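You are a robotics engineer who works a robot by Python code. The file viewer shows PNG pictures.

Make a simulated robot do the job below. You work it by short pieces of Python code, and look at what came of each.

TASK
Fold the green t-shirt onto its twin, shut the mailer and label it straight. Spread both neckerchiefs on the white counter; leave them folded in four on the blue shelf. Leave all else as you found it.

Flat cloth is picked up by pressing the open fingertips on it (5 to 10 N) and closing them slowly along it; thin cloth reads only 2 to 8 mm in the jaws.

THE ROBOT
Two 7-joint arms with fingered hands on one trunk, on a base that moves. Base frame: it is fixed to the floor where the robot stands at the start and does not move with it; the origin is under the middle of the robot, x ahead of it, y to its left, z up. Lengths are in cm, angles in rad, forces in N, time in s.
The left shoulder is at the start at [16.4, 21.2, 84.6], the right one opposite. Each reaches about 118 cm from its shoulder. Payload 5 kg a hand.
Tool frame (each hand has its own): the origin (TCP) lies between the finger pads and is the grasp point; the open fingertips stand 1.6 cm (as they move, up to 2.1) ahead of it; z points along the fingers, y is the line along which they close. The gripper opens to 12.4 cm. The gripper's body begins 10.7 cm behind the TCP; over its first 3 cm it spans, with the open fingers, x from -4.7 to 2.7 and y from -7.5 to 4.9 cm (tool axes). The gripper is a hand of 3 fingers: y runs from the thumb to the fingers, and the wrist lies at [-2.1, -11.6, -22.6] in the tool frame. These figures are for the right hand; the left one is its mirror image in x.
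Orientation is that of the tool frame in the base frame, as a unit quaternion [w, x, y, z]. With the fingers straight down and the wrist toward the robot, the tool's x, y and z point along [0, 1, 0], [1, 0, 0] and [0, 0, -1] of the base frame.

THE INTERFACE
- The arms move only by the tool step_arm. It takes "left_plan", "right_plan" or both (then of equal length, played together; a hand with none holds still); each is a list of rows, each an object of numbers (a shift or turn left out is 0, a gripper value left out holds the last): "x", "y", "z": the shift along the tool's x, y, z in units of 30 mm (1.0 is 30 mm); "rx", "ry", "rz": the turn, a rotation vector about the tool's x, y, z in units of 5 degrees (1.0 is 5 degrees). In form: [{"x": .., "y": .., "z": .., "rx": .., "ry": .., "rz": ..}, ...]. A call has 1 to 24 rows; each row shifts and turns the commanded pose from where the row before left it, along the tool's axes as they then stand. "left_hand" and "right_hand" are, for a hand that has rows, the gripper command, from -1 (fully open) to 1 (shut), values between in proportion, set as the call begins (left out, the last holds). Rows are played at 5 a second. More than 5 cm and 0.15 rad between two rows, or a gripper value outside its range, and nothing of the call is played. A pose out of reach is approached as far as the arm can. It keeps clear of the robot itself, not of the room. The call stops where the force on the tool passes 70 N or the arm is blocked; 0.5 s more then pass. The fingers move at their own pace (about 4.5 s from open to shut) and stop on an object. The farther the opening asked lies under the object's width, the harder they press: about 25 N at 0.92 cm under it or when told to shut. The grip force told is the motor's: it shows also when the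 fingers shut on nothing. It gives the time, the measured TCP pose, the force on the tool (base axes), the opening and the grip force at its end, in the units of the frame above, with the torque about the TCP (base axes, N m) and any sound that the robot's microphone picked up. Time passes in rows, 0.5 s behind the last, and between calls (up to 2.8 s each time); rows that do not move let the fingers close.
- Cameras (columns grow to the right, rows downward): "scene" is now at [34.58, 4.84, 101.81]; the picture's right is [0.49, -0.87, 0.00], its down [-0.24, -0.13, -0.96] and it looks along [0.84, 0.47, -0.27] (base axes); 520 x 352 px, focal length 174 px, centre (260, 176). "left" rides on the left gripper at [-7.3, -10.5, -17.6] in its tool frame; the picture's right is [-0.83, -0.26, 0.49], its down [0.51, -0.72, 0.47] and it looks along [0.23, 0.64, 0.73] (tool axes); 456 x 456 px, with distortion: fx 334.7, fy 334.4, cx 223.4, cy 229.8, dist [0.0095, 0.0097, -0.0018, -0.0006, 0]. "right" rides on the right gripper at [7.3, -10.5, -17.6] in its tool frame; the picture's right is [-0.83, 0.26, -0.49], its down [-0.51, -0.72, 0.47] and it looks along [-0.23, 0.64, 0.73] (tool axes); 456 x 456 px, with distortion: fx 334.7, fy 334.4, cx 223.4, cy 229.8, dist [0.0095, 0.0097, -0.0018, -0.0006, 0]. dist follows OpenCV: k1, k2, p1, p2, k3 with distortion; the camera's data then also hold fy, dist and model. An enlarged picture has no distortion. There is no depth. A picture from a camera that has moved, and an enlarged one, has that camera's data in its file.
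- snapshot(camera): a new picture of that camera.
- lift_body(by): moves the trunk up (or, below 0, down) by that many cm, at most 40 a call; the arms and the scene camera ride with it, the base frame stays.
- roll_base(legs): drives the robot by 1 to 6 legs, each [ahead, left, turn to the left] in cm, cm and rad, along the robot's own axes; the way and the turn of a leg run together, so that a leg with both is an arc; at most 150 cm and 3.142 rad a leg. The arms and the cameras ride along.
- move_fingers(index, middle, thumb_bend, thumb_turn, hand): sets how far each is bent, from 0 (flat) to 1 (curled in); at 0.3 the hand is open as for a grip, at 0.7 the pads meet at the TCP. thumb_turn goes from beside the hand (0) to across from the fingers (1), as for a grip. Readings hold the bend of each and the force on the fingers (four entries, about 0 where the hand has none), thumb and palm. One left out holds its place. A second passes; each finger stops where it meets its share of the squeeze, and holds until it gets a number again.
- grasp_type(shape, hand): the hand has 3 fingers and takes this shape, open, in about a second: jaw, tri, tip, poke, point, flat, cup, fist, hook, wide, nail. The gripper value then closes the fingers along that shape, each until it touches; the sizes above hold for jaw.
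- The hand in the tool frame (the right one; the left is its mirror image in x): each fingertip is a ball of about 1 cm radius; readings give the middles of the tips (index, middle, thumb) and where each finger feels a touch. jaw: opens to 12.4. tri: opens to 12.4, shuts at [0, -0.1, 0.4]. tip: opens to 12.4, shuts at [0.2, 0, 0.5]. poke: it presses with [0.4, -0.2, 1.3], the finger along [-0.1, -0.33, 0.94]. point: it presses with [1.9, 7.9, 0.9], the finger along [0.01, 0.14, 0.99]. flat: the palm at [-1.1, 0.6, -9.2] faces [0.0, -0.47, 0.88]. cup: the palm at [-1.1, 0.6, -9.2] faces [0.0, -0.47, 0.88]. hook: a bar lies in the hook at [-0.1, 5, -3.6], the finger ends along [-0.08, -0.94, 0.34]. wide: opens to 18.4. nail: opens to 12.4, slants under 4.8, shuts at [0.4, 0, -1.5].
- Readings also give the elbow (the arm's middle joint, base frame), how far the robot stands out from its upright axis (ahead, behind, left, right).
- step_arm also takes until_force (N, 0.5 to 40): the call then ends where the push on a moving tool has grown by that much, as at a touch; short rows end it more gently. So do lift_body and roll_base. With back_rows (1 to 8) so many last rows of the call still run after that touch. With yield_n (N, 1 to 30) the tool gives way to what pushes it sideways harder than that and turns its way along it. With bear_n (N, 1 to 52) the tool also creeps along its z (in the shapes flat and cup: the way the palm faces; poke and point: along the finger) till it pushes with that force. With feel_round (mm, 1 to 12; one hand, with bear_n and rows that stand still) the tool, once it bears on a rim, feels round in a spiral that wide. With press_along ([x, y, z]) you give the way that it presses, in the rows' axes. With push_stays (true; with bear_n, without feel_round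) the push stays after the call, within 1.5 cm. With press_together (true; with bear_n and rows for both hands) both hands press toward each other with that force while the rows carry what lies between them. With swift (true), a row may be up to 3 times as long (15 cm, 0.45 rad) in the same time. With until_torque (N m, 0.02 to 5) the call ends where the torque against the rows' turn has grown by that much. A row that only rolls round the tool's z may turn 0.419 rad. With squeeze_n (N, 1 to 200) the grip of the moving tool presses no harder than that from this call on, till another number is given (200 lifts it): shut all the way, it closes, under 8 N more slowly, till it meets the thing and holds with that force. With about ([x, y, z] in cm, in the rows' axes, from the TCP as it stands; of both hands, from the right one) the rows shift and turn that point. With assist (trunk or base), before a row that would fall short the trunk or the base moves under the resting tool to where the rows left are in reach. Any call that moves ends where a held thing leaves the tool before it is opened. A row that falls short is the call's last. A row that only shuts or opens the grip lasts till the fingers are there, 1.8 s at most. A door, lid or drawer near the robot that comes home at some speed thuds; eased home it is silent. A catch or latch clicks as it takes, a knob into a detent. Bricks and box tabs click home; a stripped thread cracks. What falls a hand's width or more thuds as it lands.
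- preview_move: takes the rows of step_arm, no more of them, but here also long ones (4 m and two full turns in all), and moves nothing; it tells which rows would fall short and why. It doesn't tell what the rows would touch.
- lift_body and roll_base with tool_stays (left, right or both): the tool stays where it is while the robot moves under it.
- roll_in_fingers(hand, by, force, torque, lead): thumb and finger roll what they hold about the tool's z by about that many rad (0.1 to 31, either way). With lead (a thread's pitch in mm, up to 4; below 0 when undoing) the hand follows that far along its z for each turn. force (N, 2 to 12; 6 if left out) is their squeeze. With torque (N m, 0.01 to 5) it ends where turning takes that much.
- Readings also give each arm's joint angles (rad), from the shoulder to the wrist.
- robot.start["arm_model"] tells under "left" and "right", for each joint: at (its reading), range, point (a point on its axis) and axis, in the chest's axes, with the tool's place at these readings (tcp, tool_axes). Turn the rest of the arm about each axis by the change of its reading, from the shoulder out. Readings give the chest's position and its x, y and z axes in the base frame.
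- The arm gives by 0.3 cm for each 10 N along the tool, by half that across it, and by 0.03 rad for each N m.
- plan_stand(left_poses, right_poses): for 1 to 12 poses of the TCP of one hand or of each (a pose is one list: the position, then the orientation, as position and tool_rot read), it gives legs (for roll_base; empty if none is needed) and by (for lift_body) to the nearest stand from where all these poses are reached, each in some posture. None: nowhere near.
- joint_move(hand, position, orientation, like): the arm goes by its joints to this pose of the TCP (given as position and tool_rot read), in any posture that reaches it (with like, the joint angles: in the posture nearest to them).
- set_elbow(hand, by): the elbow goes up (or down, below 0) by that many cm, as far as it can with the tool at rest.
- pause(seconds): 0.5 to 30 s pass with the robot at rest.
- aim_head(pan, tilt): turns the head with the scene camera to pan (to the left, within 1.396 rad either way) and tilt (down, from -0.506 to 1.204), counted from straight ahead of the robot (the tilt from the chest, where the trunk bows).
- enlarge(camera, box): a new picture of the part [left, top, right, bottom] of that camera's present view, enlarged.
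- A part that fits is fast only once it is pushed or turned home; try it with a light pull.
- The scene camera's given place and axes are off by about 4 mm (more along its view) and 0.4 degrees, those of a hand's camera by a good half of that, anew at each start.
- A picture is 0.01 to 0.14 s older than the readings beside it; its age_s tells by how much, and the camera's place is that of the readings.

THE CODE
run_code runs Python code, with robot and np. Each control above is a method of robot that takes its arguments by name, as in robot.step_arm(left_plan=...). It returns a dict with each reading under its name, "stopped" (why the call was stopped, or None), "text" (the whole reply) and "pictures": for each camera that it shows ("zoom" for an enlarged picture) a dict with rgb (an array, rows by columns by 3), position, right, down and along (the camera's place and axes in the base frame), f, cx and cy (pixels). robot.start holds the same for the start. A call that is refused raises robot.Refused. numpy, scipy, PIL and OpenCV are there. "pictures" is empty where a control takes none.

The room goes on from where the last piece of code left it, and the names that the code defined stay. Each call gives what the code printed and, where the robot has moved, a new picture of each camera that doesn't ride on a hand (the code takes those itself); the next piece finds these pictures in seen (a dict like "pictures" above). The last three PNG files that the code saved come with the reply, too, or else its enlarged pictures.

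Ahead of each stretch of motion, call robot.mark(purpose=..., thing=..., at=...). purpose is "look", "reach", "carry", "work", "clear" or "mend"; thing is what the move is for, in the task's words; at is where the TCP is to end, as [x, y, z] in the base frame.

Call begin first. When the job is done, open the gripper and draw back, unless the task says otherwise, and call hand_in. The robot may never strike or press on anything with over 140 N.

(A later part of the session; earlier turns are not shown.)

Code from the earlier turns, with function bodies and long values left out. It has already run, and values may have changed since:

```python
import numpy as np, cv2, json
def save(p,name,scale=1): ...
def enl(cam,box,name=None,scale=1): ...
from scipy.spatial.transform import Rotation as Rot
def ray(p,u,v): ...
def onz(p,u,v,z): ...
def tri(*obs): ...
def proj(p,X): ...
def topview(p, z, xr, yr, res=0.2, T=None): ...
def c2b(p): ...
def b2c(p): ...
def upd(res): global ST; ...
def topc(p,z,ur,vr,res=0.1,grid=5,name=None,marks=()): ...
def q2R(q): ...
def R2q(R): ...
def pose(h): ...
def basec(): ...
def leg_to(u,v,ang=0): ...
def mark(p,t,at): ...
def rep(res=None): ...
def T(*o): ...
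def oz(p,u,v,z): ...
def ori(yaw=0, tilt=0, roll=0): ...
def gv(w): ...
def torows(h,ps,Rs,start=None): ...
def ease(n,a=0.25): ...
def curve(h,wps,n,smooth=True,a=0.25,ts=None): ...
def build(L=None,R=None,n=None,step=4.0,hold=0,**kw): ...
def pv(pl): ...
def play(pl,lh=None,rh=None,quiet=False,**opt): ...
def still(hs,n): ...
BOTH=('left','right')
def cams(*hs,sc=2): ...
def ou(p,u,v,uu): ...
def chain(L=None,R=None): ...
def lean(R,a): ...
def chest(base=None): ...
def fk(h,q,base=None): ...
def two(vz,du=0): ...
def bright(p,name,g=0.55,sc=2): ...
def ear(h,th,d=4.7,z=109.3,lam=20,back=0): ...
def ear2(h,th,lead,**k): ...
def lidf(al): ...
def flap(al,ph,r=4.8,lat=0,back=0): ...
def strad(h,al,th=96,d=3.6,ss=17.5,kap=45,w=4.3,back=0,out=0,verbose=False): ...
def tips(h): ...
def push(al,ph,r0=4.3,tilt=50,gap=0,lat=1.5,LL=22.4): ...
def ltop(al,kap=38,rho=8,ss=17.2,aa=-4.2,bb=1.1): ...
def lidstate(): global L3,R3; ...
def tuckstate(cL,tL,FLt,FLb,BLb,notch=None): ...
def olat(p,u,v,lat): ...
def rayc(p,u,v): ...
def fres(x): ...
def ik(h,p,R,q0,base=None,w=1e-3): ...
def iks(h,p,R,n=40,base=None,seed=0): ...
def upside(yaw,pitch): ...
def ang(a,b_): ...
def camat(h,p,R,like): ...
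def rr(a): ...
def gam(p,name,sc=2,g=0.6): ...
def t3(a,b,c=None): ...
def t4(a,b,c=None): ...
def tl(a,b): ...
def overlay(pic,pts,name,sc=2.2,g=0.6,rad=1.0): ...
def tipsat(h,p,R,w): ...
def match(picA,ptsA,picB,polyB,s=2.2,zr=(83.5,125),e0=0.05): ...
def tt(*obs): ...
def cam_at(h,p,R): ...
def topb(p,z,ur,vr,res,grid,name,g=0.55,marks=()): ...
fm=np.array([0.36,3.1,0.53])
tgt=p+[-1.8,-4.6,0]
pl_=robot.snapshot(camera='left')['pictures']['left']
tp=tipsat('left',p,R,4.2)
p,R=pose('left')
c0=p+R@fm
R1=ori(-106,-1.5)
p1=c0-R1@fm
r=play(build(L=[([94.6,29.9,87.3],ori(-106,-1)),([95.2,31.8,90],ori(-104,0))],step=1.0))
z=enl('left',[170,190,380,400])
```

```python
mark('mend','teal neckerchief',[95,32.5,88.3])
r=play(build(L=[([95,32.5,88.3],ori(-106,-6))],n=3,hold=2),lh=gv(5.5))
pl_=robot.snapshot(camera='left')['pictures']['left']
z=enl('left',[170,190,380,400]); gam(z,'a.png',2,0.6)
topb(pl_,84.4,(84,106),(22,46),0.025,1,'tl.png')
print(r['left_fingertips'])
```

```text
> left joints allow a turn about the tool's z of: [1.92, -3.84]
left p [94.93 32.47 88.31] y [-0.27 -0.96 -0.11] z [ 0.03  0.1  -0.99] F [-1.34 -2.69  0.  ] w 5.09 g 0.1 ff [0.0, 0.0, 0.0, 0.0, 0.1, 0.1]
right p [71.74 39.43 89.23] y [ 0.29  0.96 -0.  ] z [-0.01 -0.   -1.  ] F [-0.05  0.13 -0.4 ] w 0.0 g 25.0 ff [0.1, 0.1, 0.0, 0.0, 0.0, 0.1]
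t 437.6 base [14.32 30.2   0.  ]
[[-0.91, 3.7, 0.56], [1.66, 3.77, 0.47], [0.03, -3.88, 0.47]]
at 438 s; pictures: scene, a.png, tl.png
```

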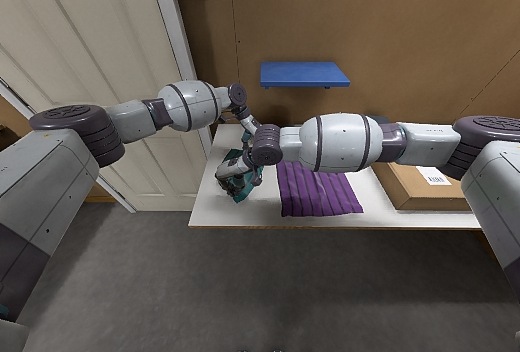

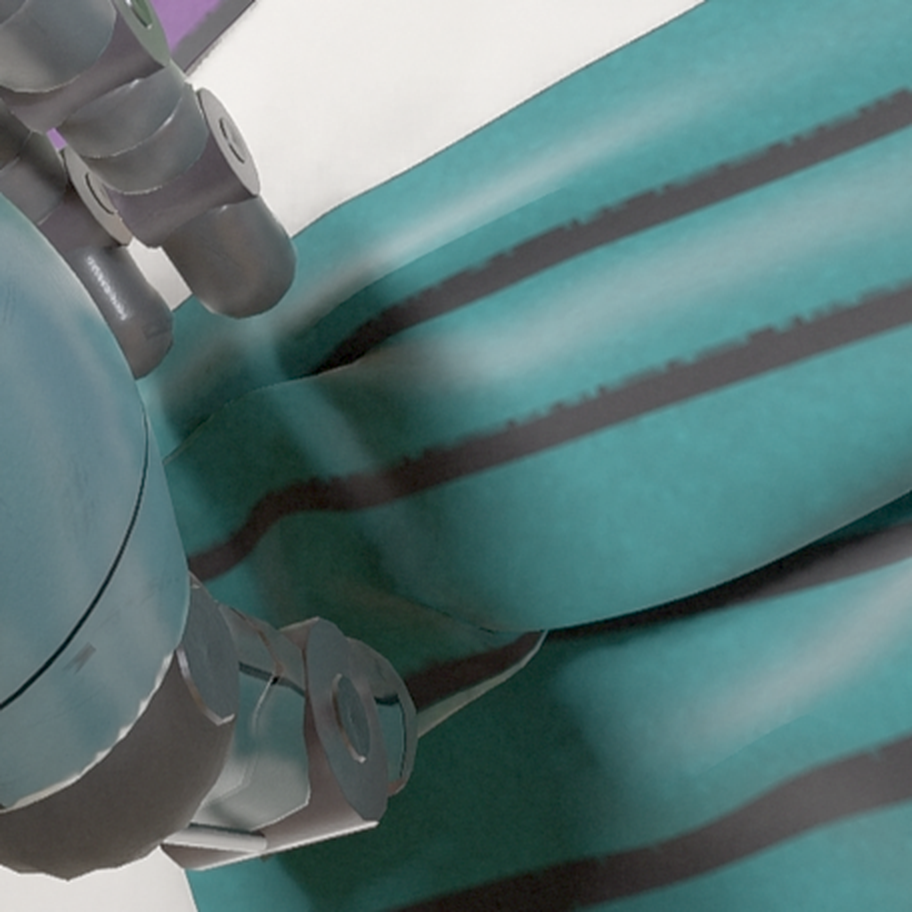

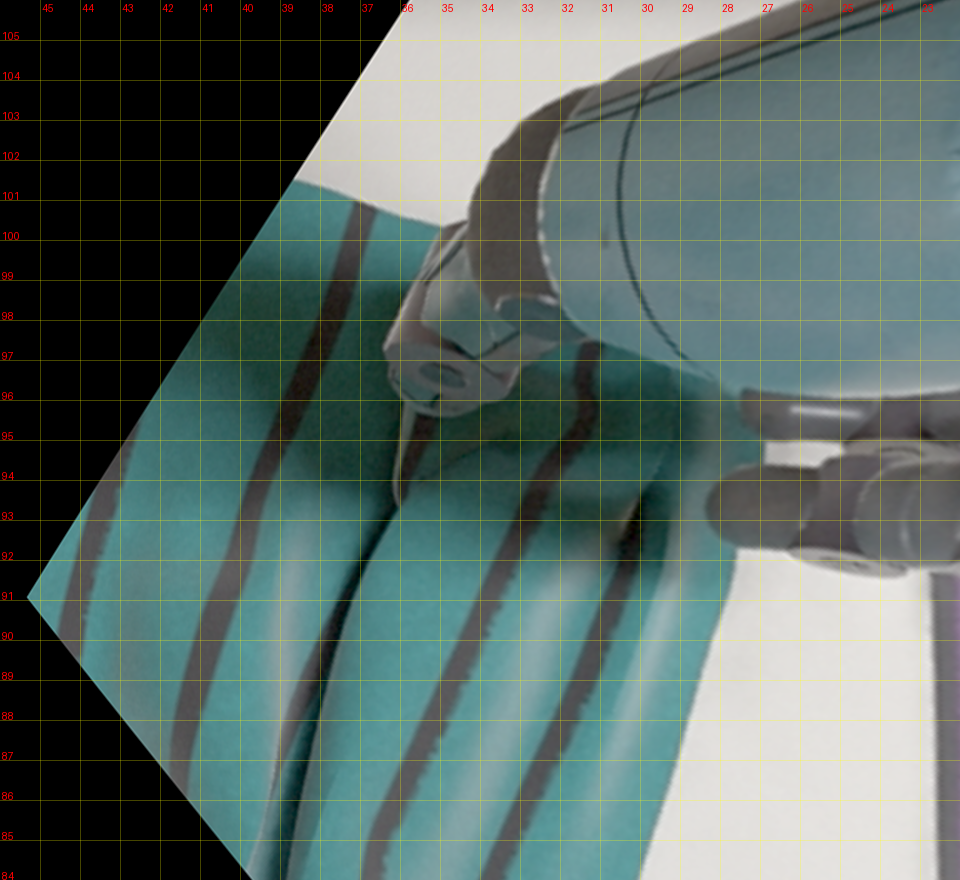

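```python
R1=ori(-108,-4); p1=np.array([94.0,31.15,86.0])
print(tipsat('left',p1,R1,2.9))
mark('mend','teal neckerchief',p1)
r=play(build(L=[(p1+[0,0,1.7],R1)],n=3,hold=1),lh=gv(2.9),quiet=True)
r=play(build(L=[(p1+[0,0,0.3],R1)],n=3,hold=4),bear_n=8)
print(r['left_wrist_torque'],r['left_fingertips'])
pl_=robot.snapshot(camera='left')['pictures']['left']
z=enl('left',[190,240,310,360]); gam(z,'a.png',2,0.55)
```

```text
[[92.45 29.12 85.33]
 [94.73 28.38 85.33]
 [94.79 33.6  85.78]]
  > left joints allow a turn about the tool's z of: [1.92, -2.269]
left p [94.02 31.19 86.02] y [-0.31 -0.95 -0.06] z [ 0.02  0.06 -1.  ] F [-1.02 -1.73  8.8 ] w 2.75 g 0.0 ff [4.2, 0.0, 0.0, 0.0, 0.0, 0.0]
right p [71.65 39.44 89.25] y [ 0.29  0.96 -0.  ] z [-0.01 -0.   -1.  ] F [ 0.09 -0.04  0.1 ] w 0.0 g 25.0 ff [0.1, 0.1, 0.1, 0.0, 0.1, 0.1]
t 440.8 base [14.32 30.2   0.  ]
[0.31, 0.1, -0.1] [[-0.77, 2.18, 0.47], [1.56, 2.4, 0.55], [0.07, -2.62, 0.41]]
at 441 s; pictures: scene, a.png
```

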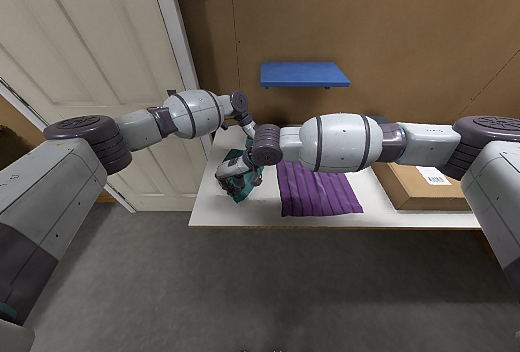

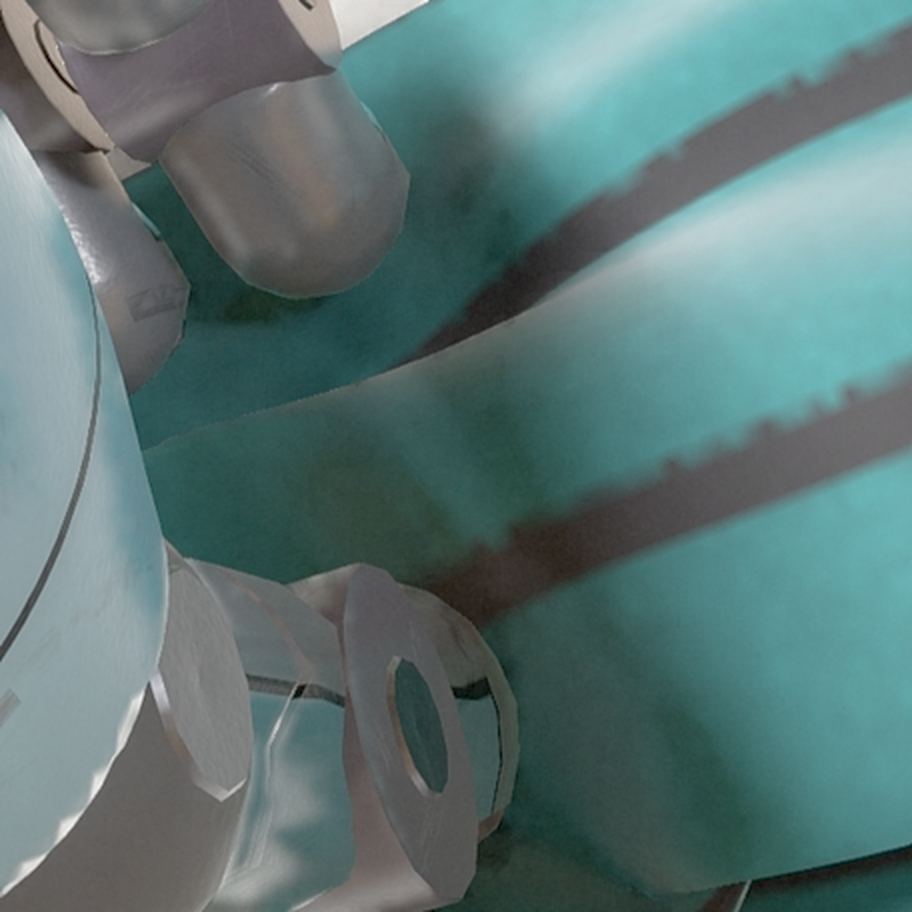

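```python
r=play(still(['left'],9),lh=1,bear_n=8)
print(r['left_wrist_torque'],r['left_fingertips'])
z=enl('left',[190,240,310,360]); gam(z,'a.png',2,0.55)
```

```text
> left joints allow a turn about the tool's z of: [1.92, -2.269]
left p [94.04 31.1  85.86] y [-0.31 -0.95 -0.06] z [ 0.02  0.06 -1.  ] F [-1.07 -4.24  7.8 ] w 0.0 g 24.8 ff [0.0, 0.0, 0.0, 0.1, 0.1, 0.1]
right p [71.66 39.41 89.26] y [ 0.29  0.96 -0.  ] z [-0.01 -0.   -1.  ] F [-0.09  0.04 -0.3 ] w 0.0 g 25.1 ff [0.0, 0.1, 0.0, 0.0, 0.0, 0.0]
t 444.2 base [14.32 30.2   0.  ]
[0.41, 0.12, -0.02] [[-0.84, 0.45, 0.47], [1.49, 0.02, 0.33], [0.15, -0.64, 0.3]]
at 444 s; pictures: scene, a.png
```

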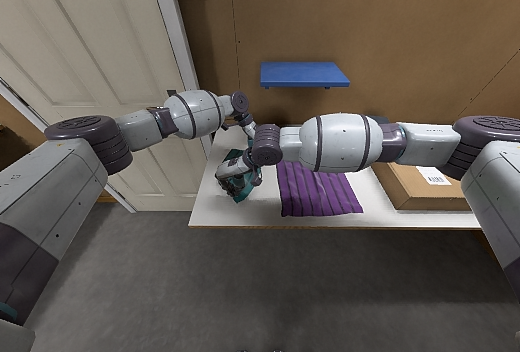

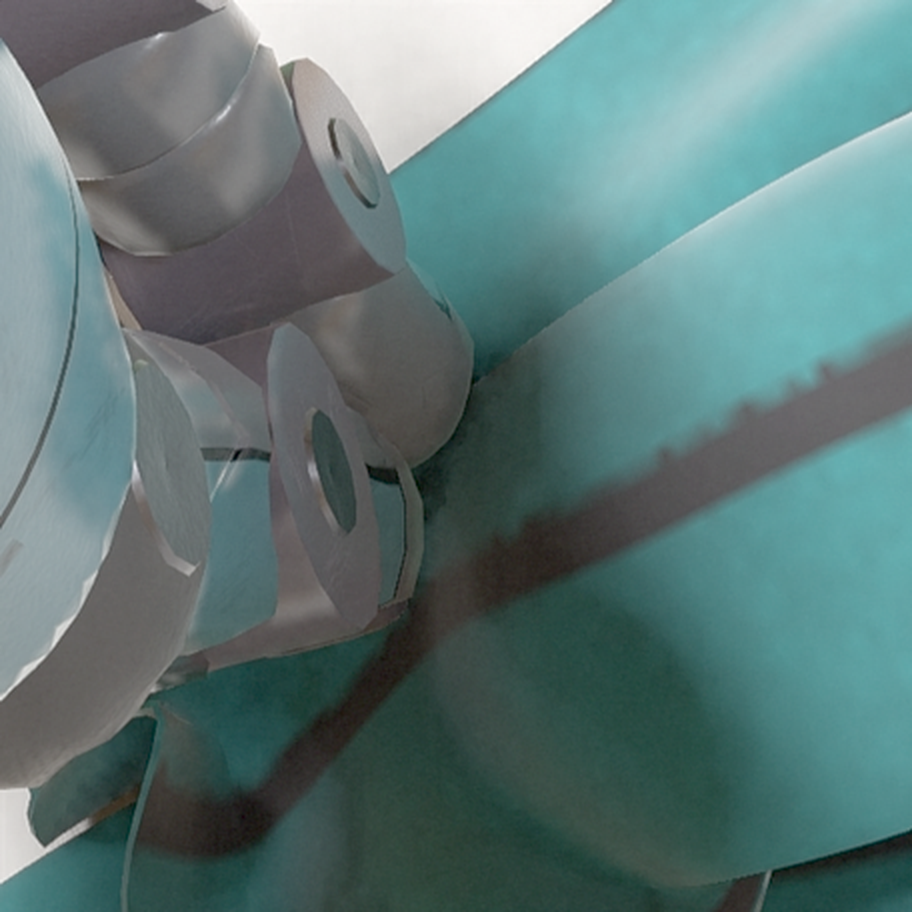

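```python
mark('mend','teal neckerchief',[94.0,31.6,88.6])
r=play(build(L=[([94.0,31.6,88.6],ori(-108,-2))],step=0.8))
print(r['left_fingertips'])
z=enl('left',[170,190,380,400]); gam(z,'a.png',2,0.6)
zr=robot.snapshot(camera='right')['pictures']['right']; gam(zr,'r.png',2.2,0.6)
```

```text
> left joints allow a turn about the tool's z of: [1.92, -2.618]
left p [93.97 31.71 88.19] y [-0.31 -0.95 -0.04] z [ 0.01  0.04 -1.  ] F [-1.47 -2.73 -0.5 ] w 0.0 g 19.7 ff [0.0, 0.0, 0.0, 0.0, 0.1, 0.1]
right p [71.72 39.41 89.22] y [ 0.29  0.96 -0.  ] z [-0.01 -0.   -1.  ] F [ 0.08  0.41 -0.3 ] w 0.0 g 24.2 ff [0.0, 0.1, 0.0, 0.0, 0.0, 0.0]
t 445.7 base [14.32 30.2   0.  ]
[[-0.84, 0.45, 0.47], [1.5, 0.08, 0.41], [0.15, -0.64, 0.3]]
at 446 s; pictures: scene, a.png, r.png
```

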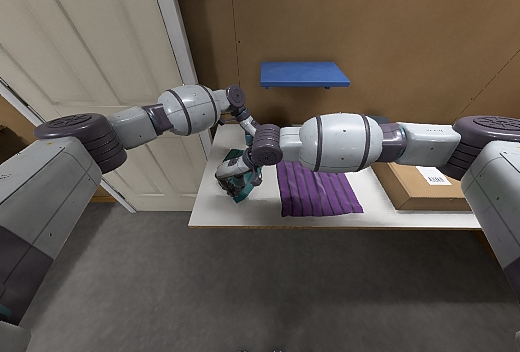

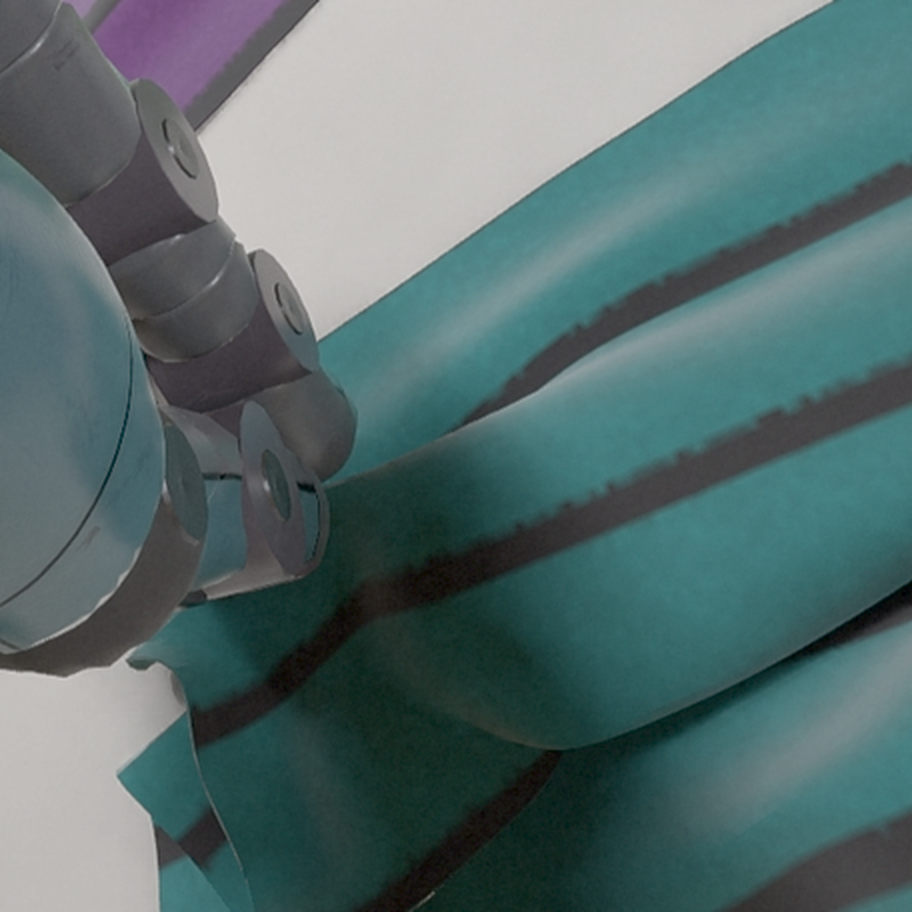

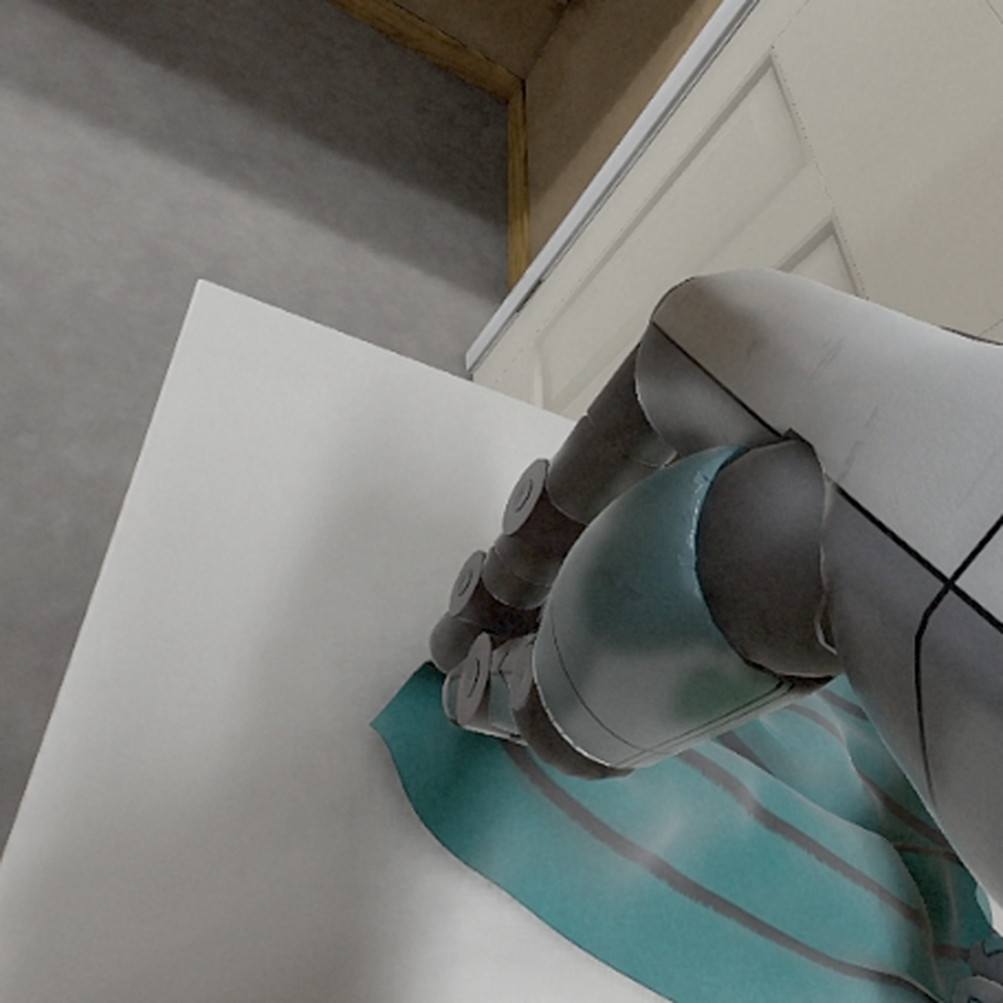

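```python
zs=enl('scene',[205,120,285,200]); gam(zs,'s.png',2,0.6)
zr=enl('right',[356,356,456,456]); gam(zr,'r.png',2,0.55)
z=enl('left',[180,270,300,390]); gam(z,'a.png',2,0.5)
```

```text
at 446 s; pictures: s.png, r.png, a.png
```

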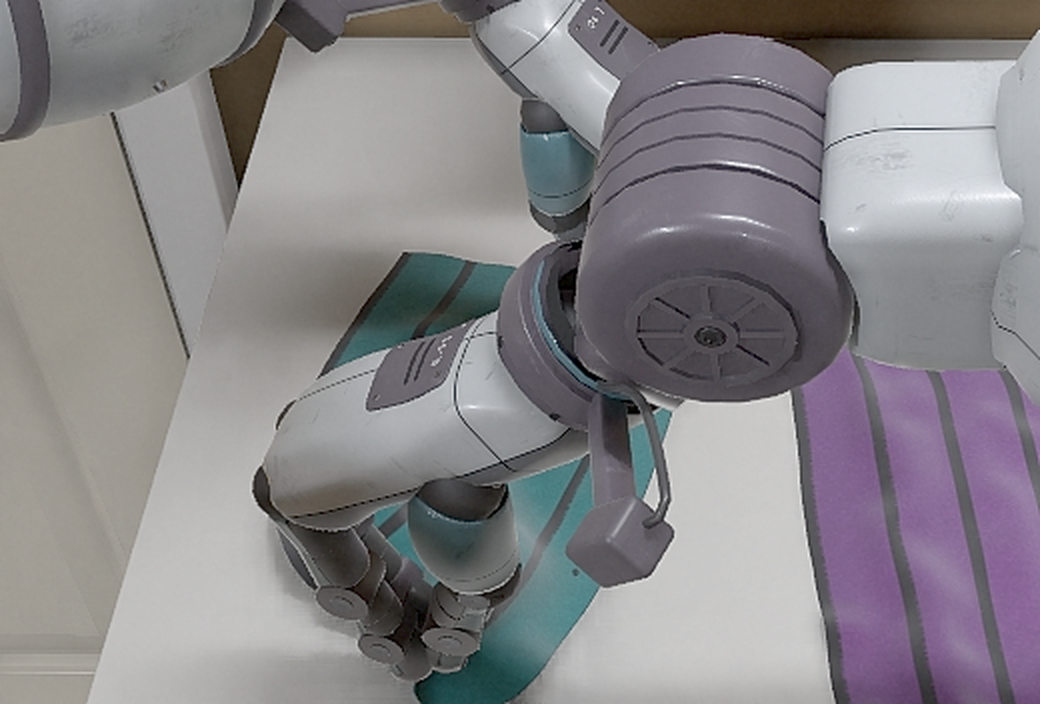

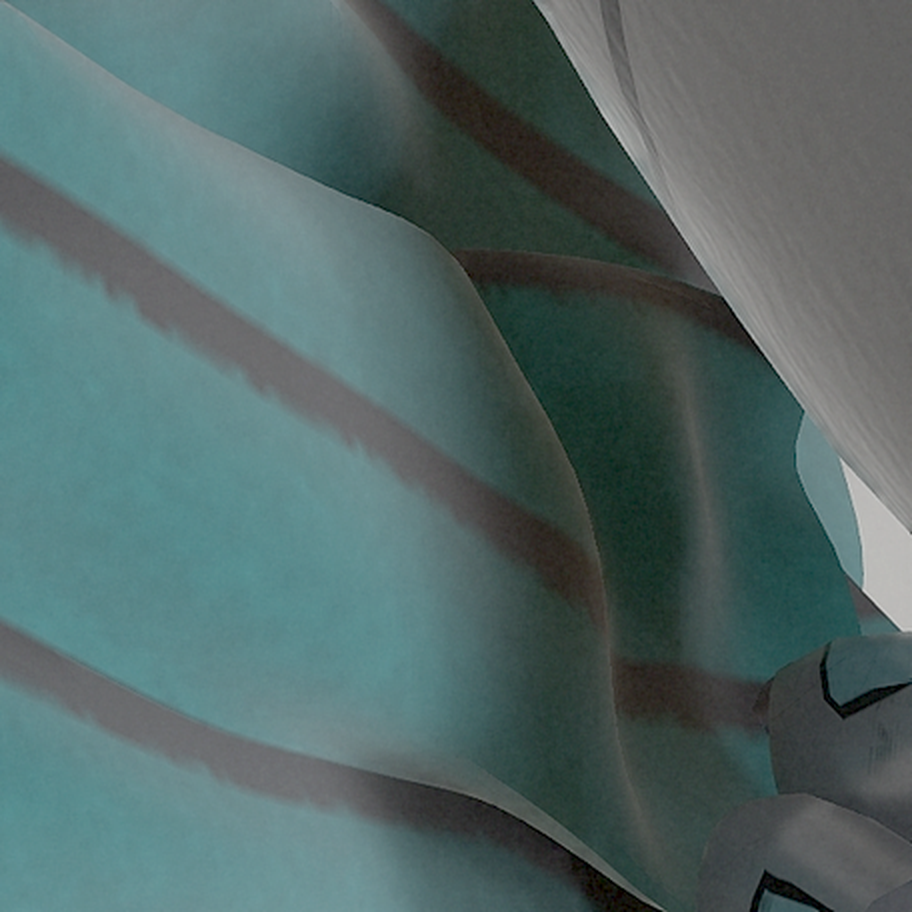

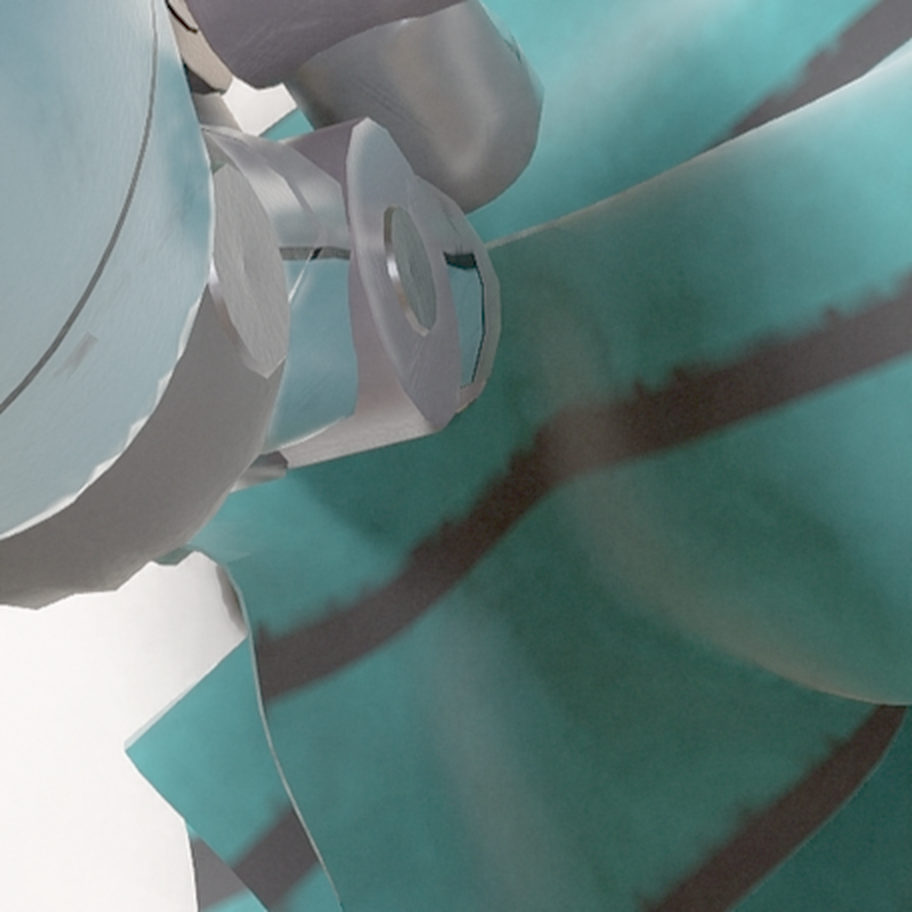

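```python
wL=[([94.2,35,92],ori(-103,0)),([93.6,44,101],ori(-95,0))]
wR=[([71.3,40.5,92.5],ori(76,0)),([69.8,46,101],ori(84,0))]
pl=build(L=wL,R=wR,step=1.5); pv(pl)
mark('carry','teal neckerchief',wL[-1][0])
r=play(pl)
P=cams('left','right')
zs=enl('scene',[170,100,310,240]); gam(zs,'s.png',2,0.7)
```

```text
preview 15 rows: every row is in reach
left fingertips at the last pose, as now bent (base frame): [[66.2, 78.1, 100.5], [68.5, 79.1, 100.5], [66.7, 79.7, 100.7]]
right fingertips at the last pose, as now bent (base frame): [[43.4, 70.7, 100.6], [45.7, 71.6, 100.5], [44.7, 70.1, 100.6]]
  > left joints allow a turn about the tool's z of: [2.094, -3.84]
  > right joints allow a turn about the tool's z of: [2.618, -3.142]
left p [ 93.64  44.05 100.99] y [-0.09 -1.    0.  ] z [-0. -0. -1.] F [-1.26 -2.5  -0.3 ] w 0.0 g 2.9 ff [0.0, 0.1, 0.0, 0.0, 0.0, 0.0]
right p [ 69.75  46.   101.06] y [ 0.1   0.99 -0.  ] z [ 0. -0. -1.] F [-0.13 -0.05  0.1 ] w 0.0 g 24.8 ff [0.0, 0.1, 0.0, 0.0, 0.0, 0.1]
t 449.9 base [14.32 30.2   0.  ]
at 450 s; pictures: scene, left.png, right.png, s.png
```

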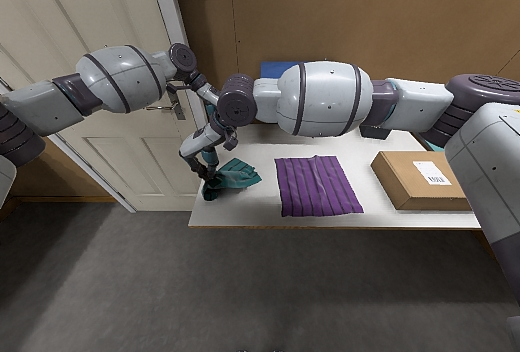

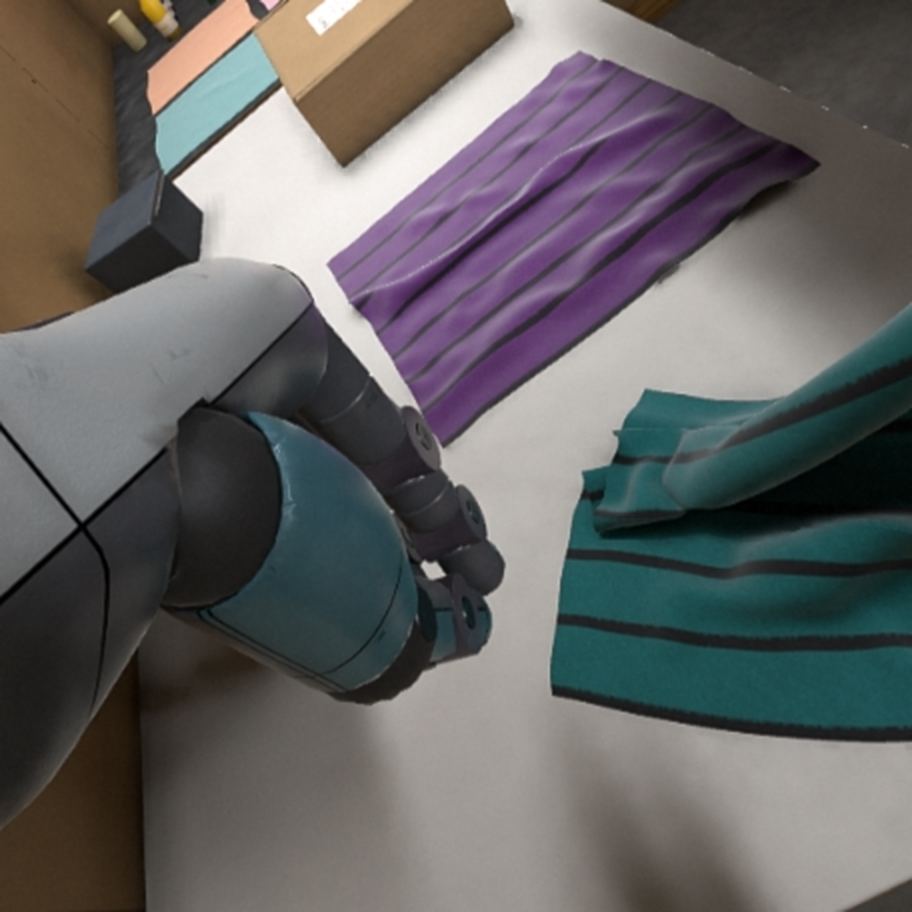

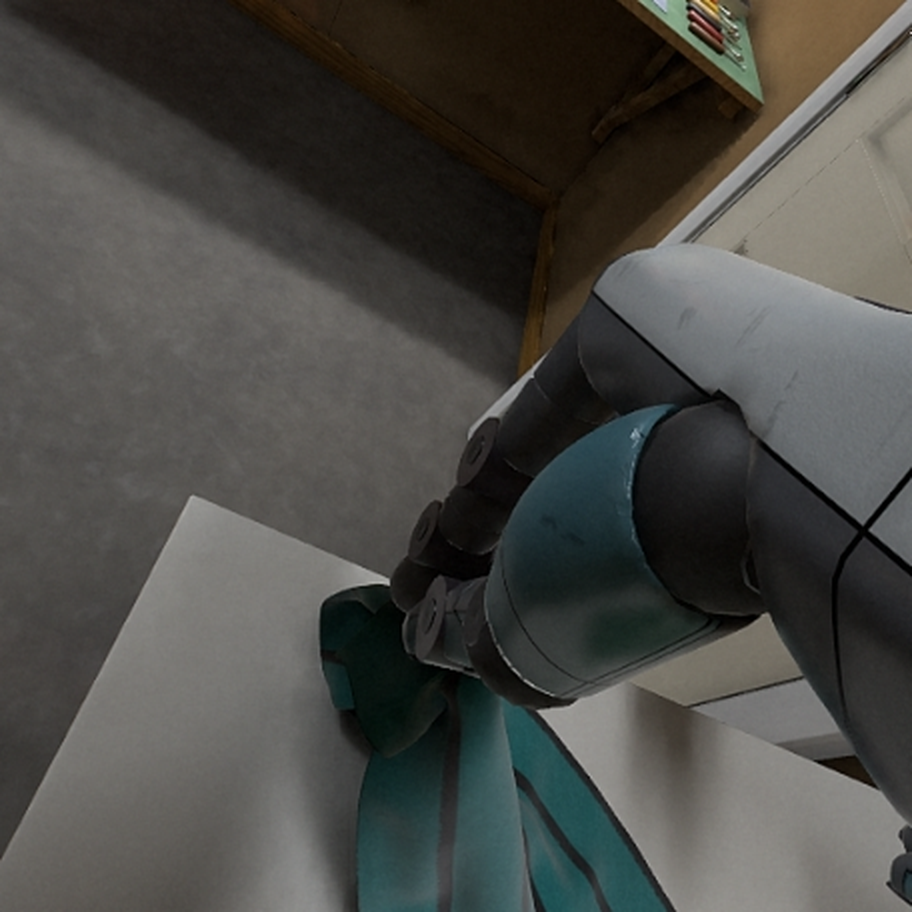

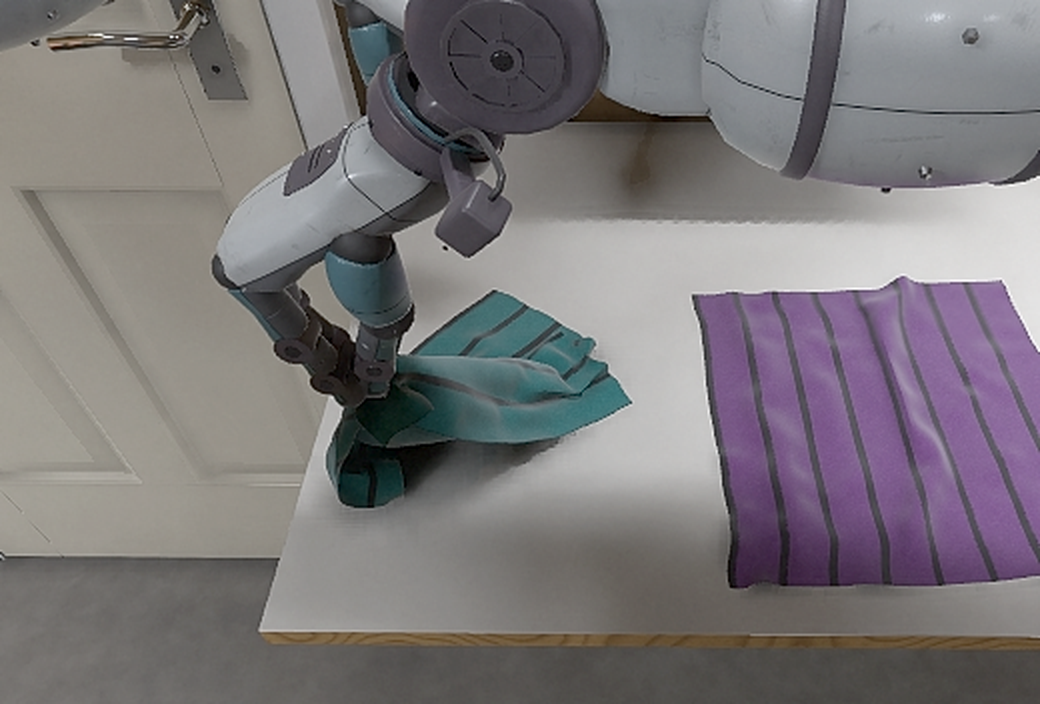

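```python
PL,PR=P
for nm,(x,y) in dict(D=(645,391),A=(552,694),f1=(583,472),f2=(597,530)).items(): print(nm,oz(PL,x/2,y/2,84.4))
for nm,(x,y) in dict(D=(632,402),A=(496,291),c1=(345,505),c2=(402,497),cl=(260,631)).items(): print(nm,oz(zs,x/2,y/2,84.4))
topb(PL,84.4,(66,104),(20,58),0.04,2,'tl.png')
z1=enl('scene',[190,150,270,210]); gam(z1,'s.png',2,0.6)
z2=enl('right',[140,270,360,456]); gam(z2,'r.png',2,0.5)
```

```text
D [82.21 28.92 84.4 ]
A [95.97 42.04 84.4 ]
f1 [88.14 31.39 84.4 ]
f2 [89.34 35.29 84.4 ]
D [81.88 29.26 84.4 ]
A [95.27 41.77 84.4 ]
c1 [71.76 50.86 84.4 ]
c2 [72.49 46.7  84.4 ]
cl [61.69 54.49 84.4 ]
at 450 s; pictures: tl.png, s.png, r.png
```

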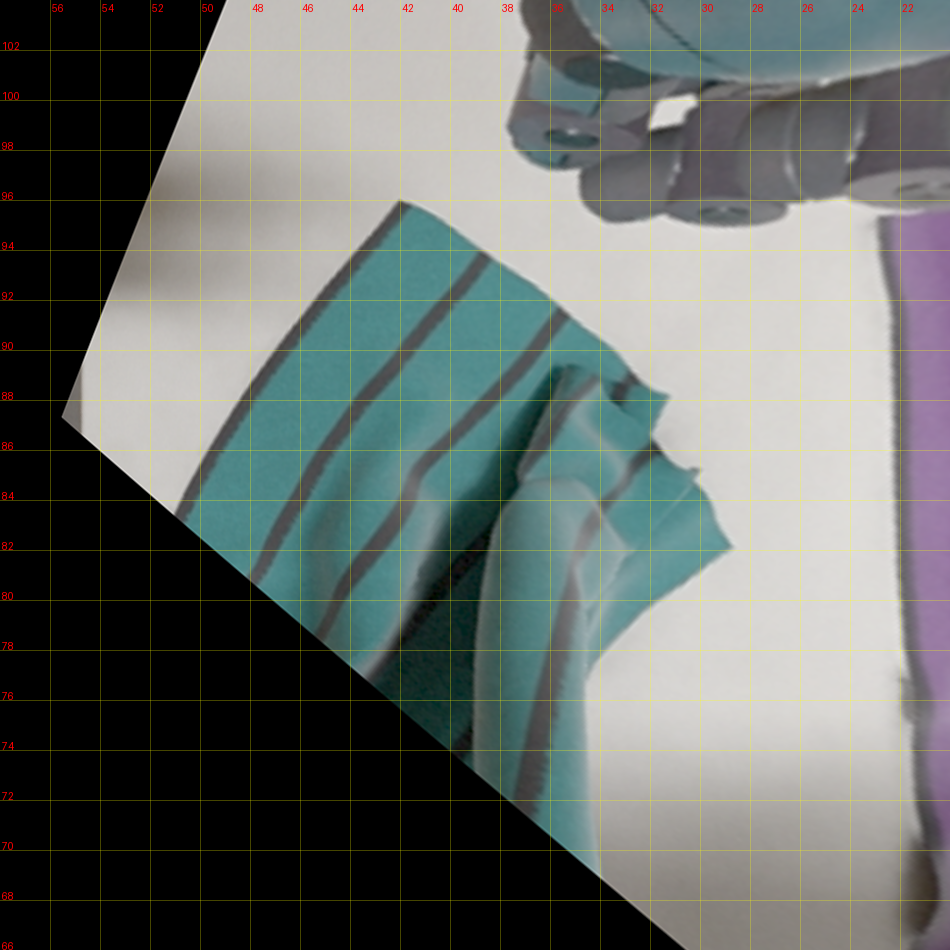

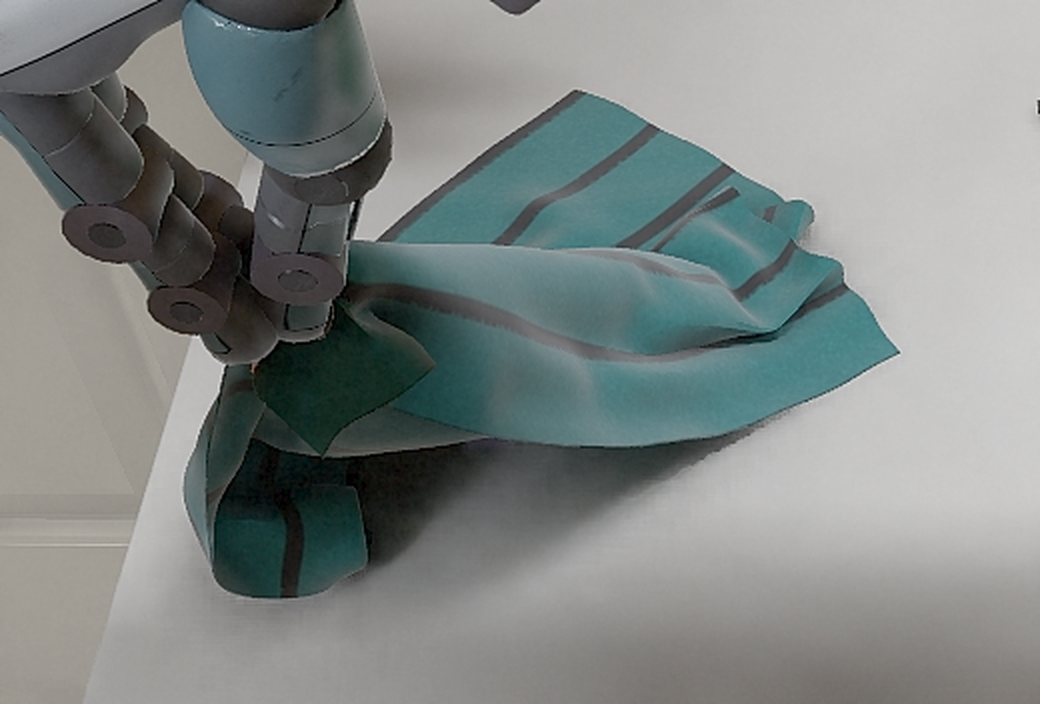

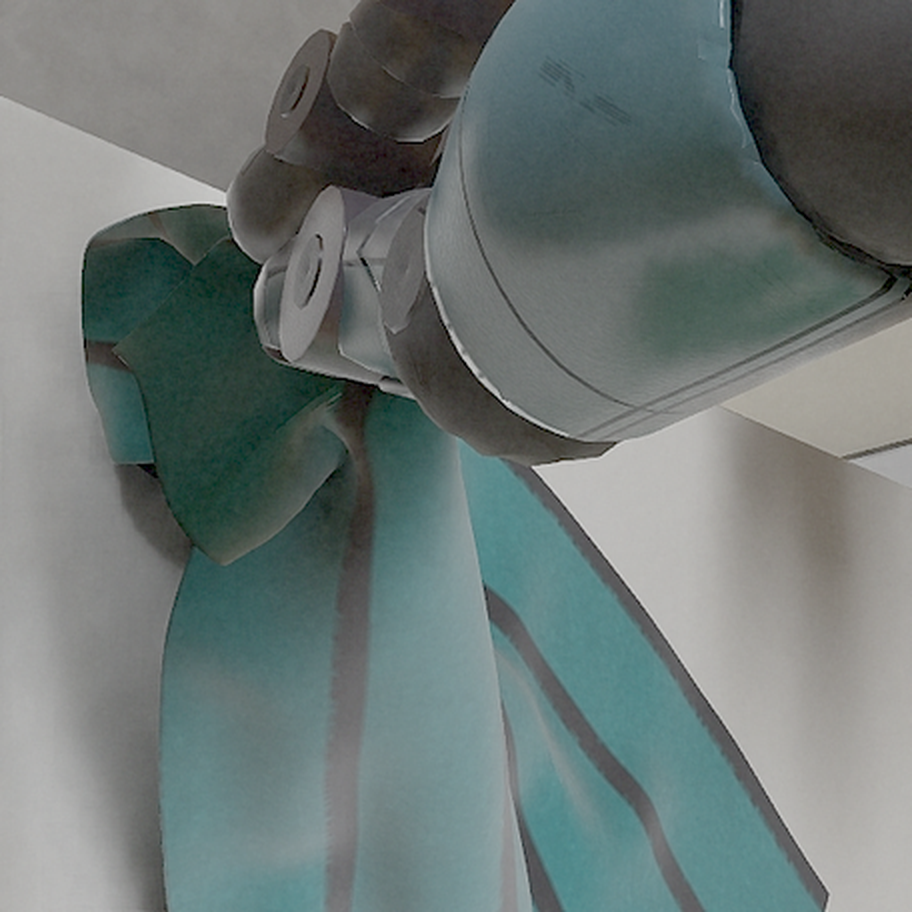

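```python
def Rz(a): return Rot.from_euler('z',a,degrees=True).as_matrix()
def shake(psi,a,h='left'): return Rz(psi)@lean(ori(90 if h=='left' else -90,0),a)
RB=shake(-30,60)
wL=[([90,58,103.5],ori(-55,0)),([78,66,104],lean(ori(5,0),20)),([70,56,99],RB)]
wR=[([70.5,45,105],ori(86,0)),([76,43.5,112],ori(88,0)),([84,42,119],ori(90,0))]
print(RB, cam_at('left',np.array(wL[-1][0]),RB))
chain(L=wL,R=wR)
pl=build(L=wL,R=wR,step=3.5,ts=[0.33,0.66,1]); pv(pl)
```

```text
[[-0.43  0.5   0.75]
 [ 0.25  0.87 -0.43]
 [-0.87  0.   -0.5 ]] (array([ 54.71,  52.7 , 114.12]), array([ 46.34,  56.27, 108.48]))
left hand would fall short: row 3 (row 3: joint 4 at its end (1 is at the shoulder); short by 7.2 cm and 0.663 rad; the last pose is in reach with the trunk moved by 5.0 cm; with assist the robot looks for a place from which the rows are in reach)
left fingertips at the last pose, as now bent (base frame): [[41.3, 80.5, 99.5], [40.0, 80.5, 97.5], [40.5, 79.3, 98.8]]
right fingertips at the last pose, as now bent (base frame): [[58.0, 72.9, 118.5], [60.3, 74.0, 118.4], [59.5, 72.5, 118.5]]
preview 33 rows: left hand would fall short: row 14, 15, 16, 17 (row 14: joint 4 at its end (1 is at the shoulder); short by 2.8 cm and 0.227 rad; the last pose is in reach with the trunk moved by 5.0 cm; with assist the robot looks for a place from which the rows are in reach)
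left fingertips at the last pose, as now bent (base frame): [[41.3, 80.5, 99.5], [40.1, 80.5, 97.5], [40.5, 79.3, 98.8]]
right fingertips at the last pose, as now bent (base frame): [[58.0, 72.9, 118.6], [60.3, 74.0, 118.5], [59.5, 72.5, 118.6]]
at 450 s; pictures: scene
```

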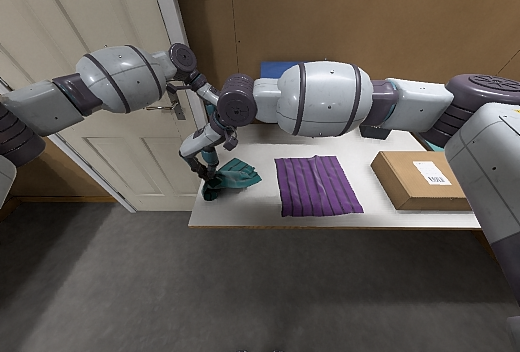

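```python
RB=shake(-35,55)
wL=[([91,58,103.5],ori(-55,0)),([83,64,103],lean(ori(5,0),20)),([78,56,98],RB)]
wR=[([70.5,45,105],ori(86,0)),([78,43,112.5],ori(88,0)),([89,43,119],ori(90,0))]
print(RB, cam_at('left',np.array(wL[-1][0]),RB))
pl=build(L=wL,R=wR,step=3.5,ts=[0.33,0.66,1]); pv(pl)
chain(L=wL+[([86,46,93],RB),([88,52,103],lean(ori(25,0),40)),([91,53,112],lean(ori(0,0),20)),([68,53,87],lean(ori(0,0),40))],R=wR+[wR[-1],([90,36,116],ori(90,0)),([92,28,114],ori(90,0)),([67.5,27.5,86.5],ori(90,0))])
```

```text
[[-0.47  0.57  0.67]
 [ 0.33  0.82 -0.47]
 [-0.82  0.   -0.57]] (array([ 63.6 ,  53.27, 114.07]), array([ 55.2 ,  57.81, 109.24]))
preview 30 rows: every row is in reach
left fingertips at the last pose, as now bent (base frame): [[48.6, 83.7, 98.5], [47.2, 83.9, 96.5], [47.6, 82.6, 97.7]]
right fingertips at the last pose, as now bent (base frame): [[62.2, 75.9, 118.5], [64.4, 77.0, 118.4], [63.6, 75.4, 118.5]]
every row is in reach
left fingertips at the last pose, as now bent (base frame): [[40.8, 76.0, 87.0], [39.8, 78.1, 86.9], [39.4, 76.4, 86.3]]
right fingertips at the last pose, as now bent (base frame): [[49.0, 52.9, 86.0], [51.3, 54.0, 85.9], [50.4, 52.4, 86.0]]
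at 450 s; pictures: scene
```

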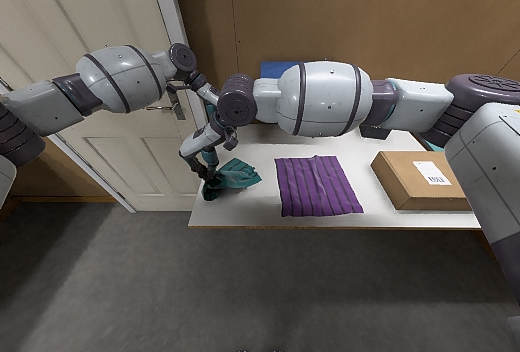

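```python
mark('mend','teal neckerchief',wL[-1][0])
r=play(pl,lh=gv(7))
r=play(still(BOTH,4),quiet=True)
PL,PR=cams('left','right'); gam(PL,'l.png',2.2,0.6)
zs=enl('scene',[170,90,310,230]); gam(zs,'s.png',2,0.7); gam(PR,'r.png',2.2,0.6)
```

```text
> left joints allow a turn about the tool's z of: [1.745, -1.222]
  > right joints allow a turn about the tool's z of: [3.84, -1.396]
left p [78.   55.96 98.  ] y [0.57 0.82 0.01] z [ 0.67 -0.46 -0.57] F [-0.87  3.37  0.9 ] w 6.88 g 0.0 ff [0.0, 0.1, 0.0, 0.0, 0.1, 0.0]
right p [ 89.04  42.94 118.88] y [0.01 1.   0.  ] z [-0.  0. -1.] F [-0.14  0.17 -0.6 ] w 0.0 g 24.8 ff [0.1, 0.0, 0.0, 0.1, 0.1, 0.0]
t 456.9 base [14.32 30.2   0.  ]
at 458 s; pictures: scene, l.png, s.png, r.png
```

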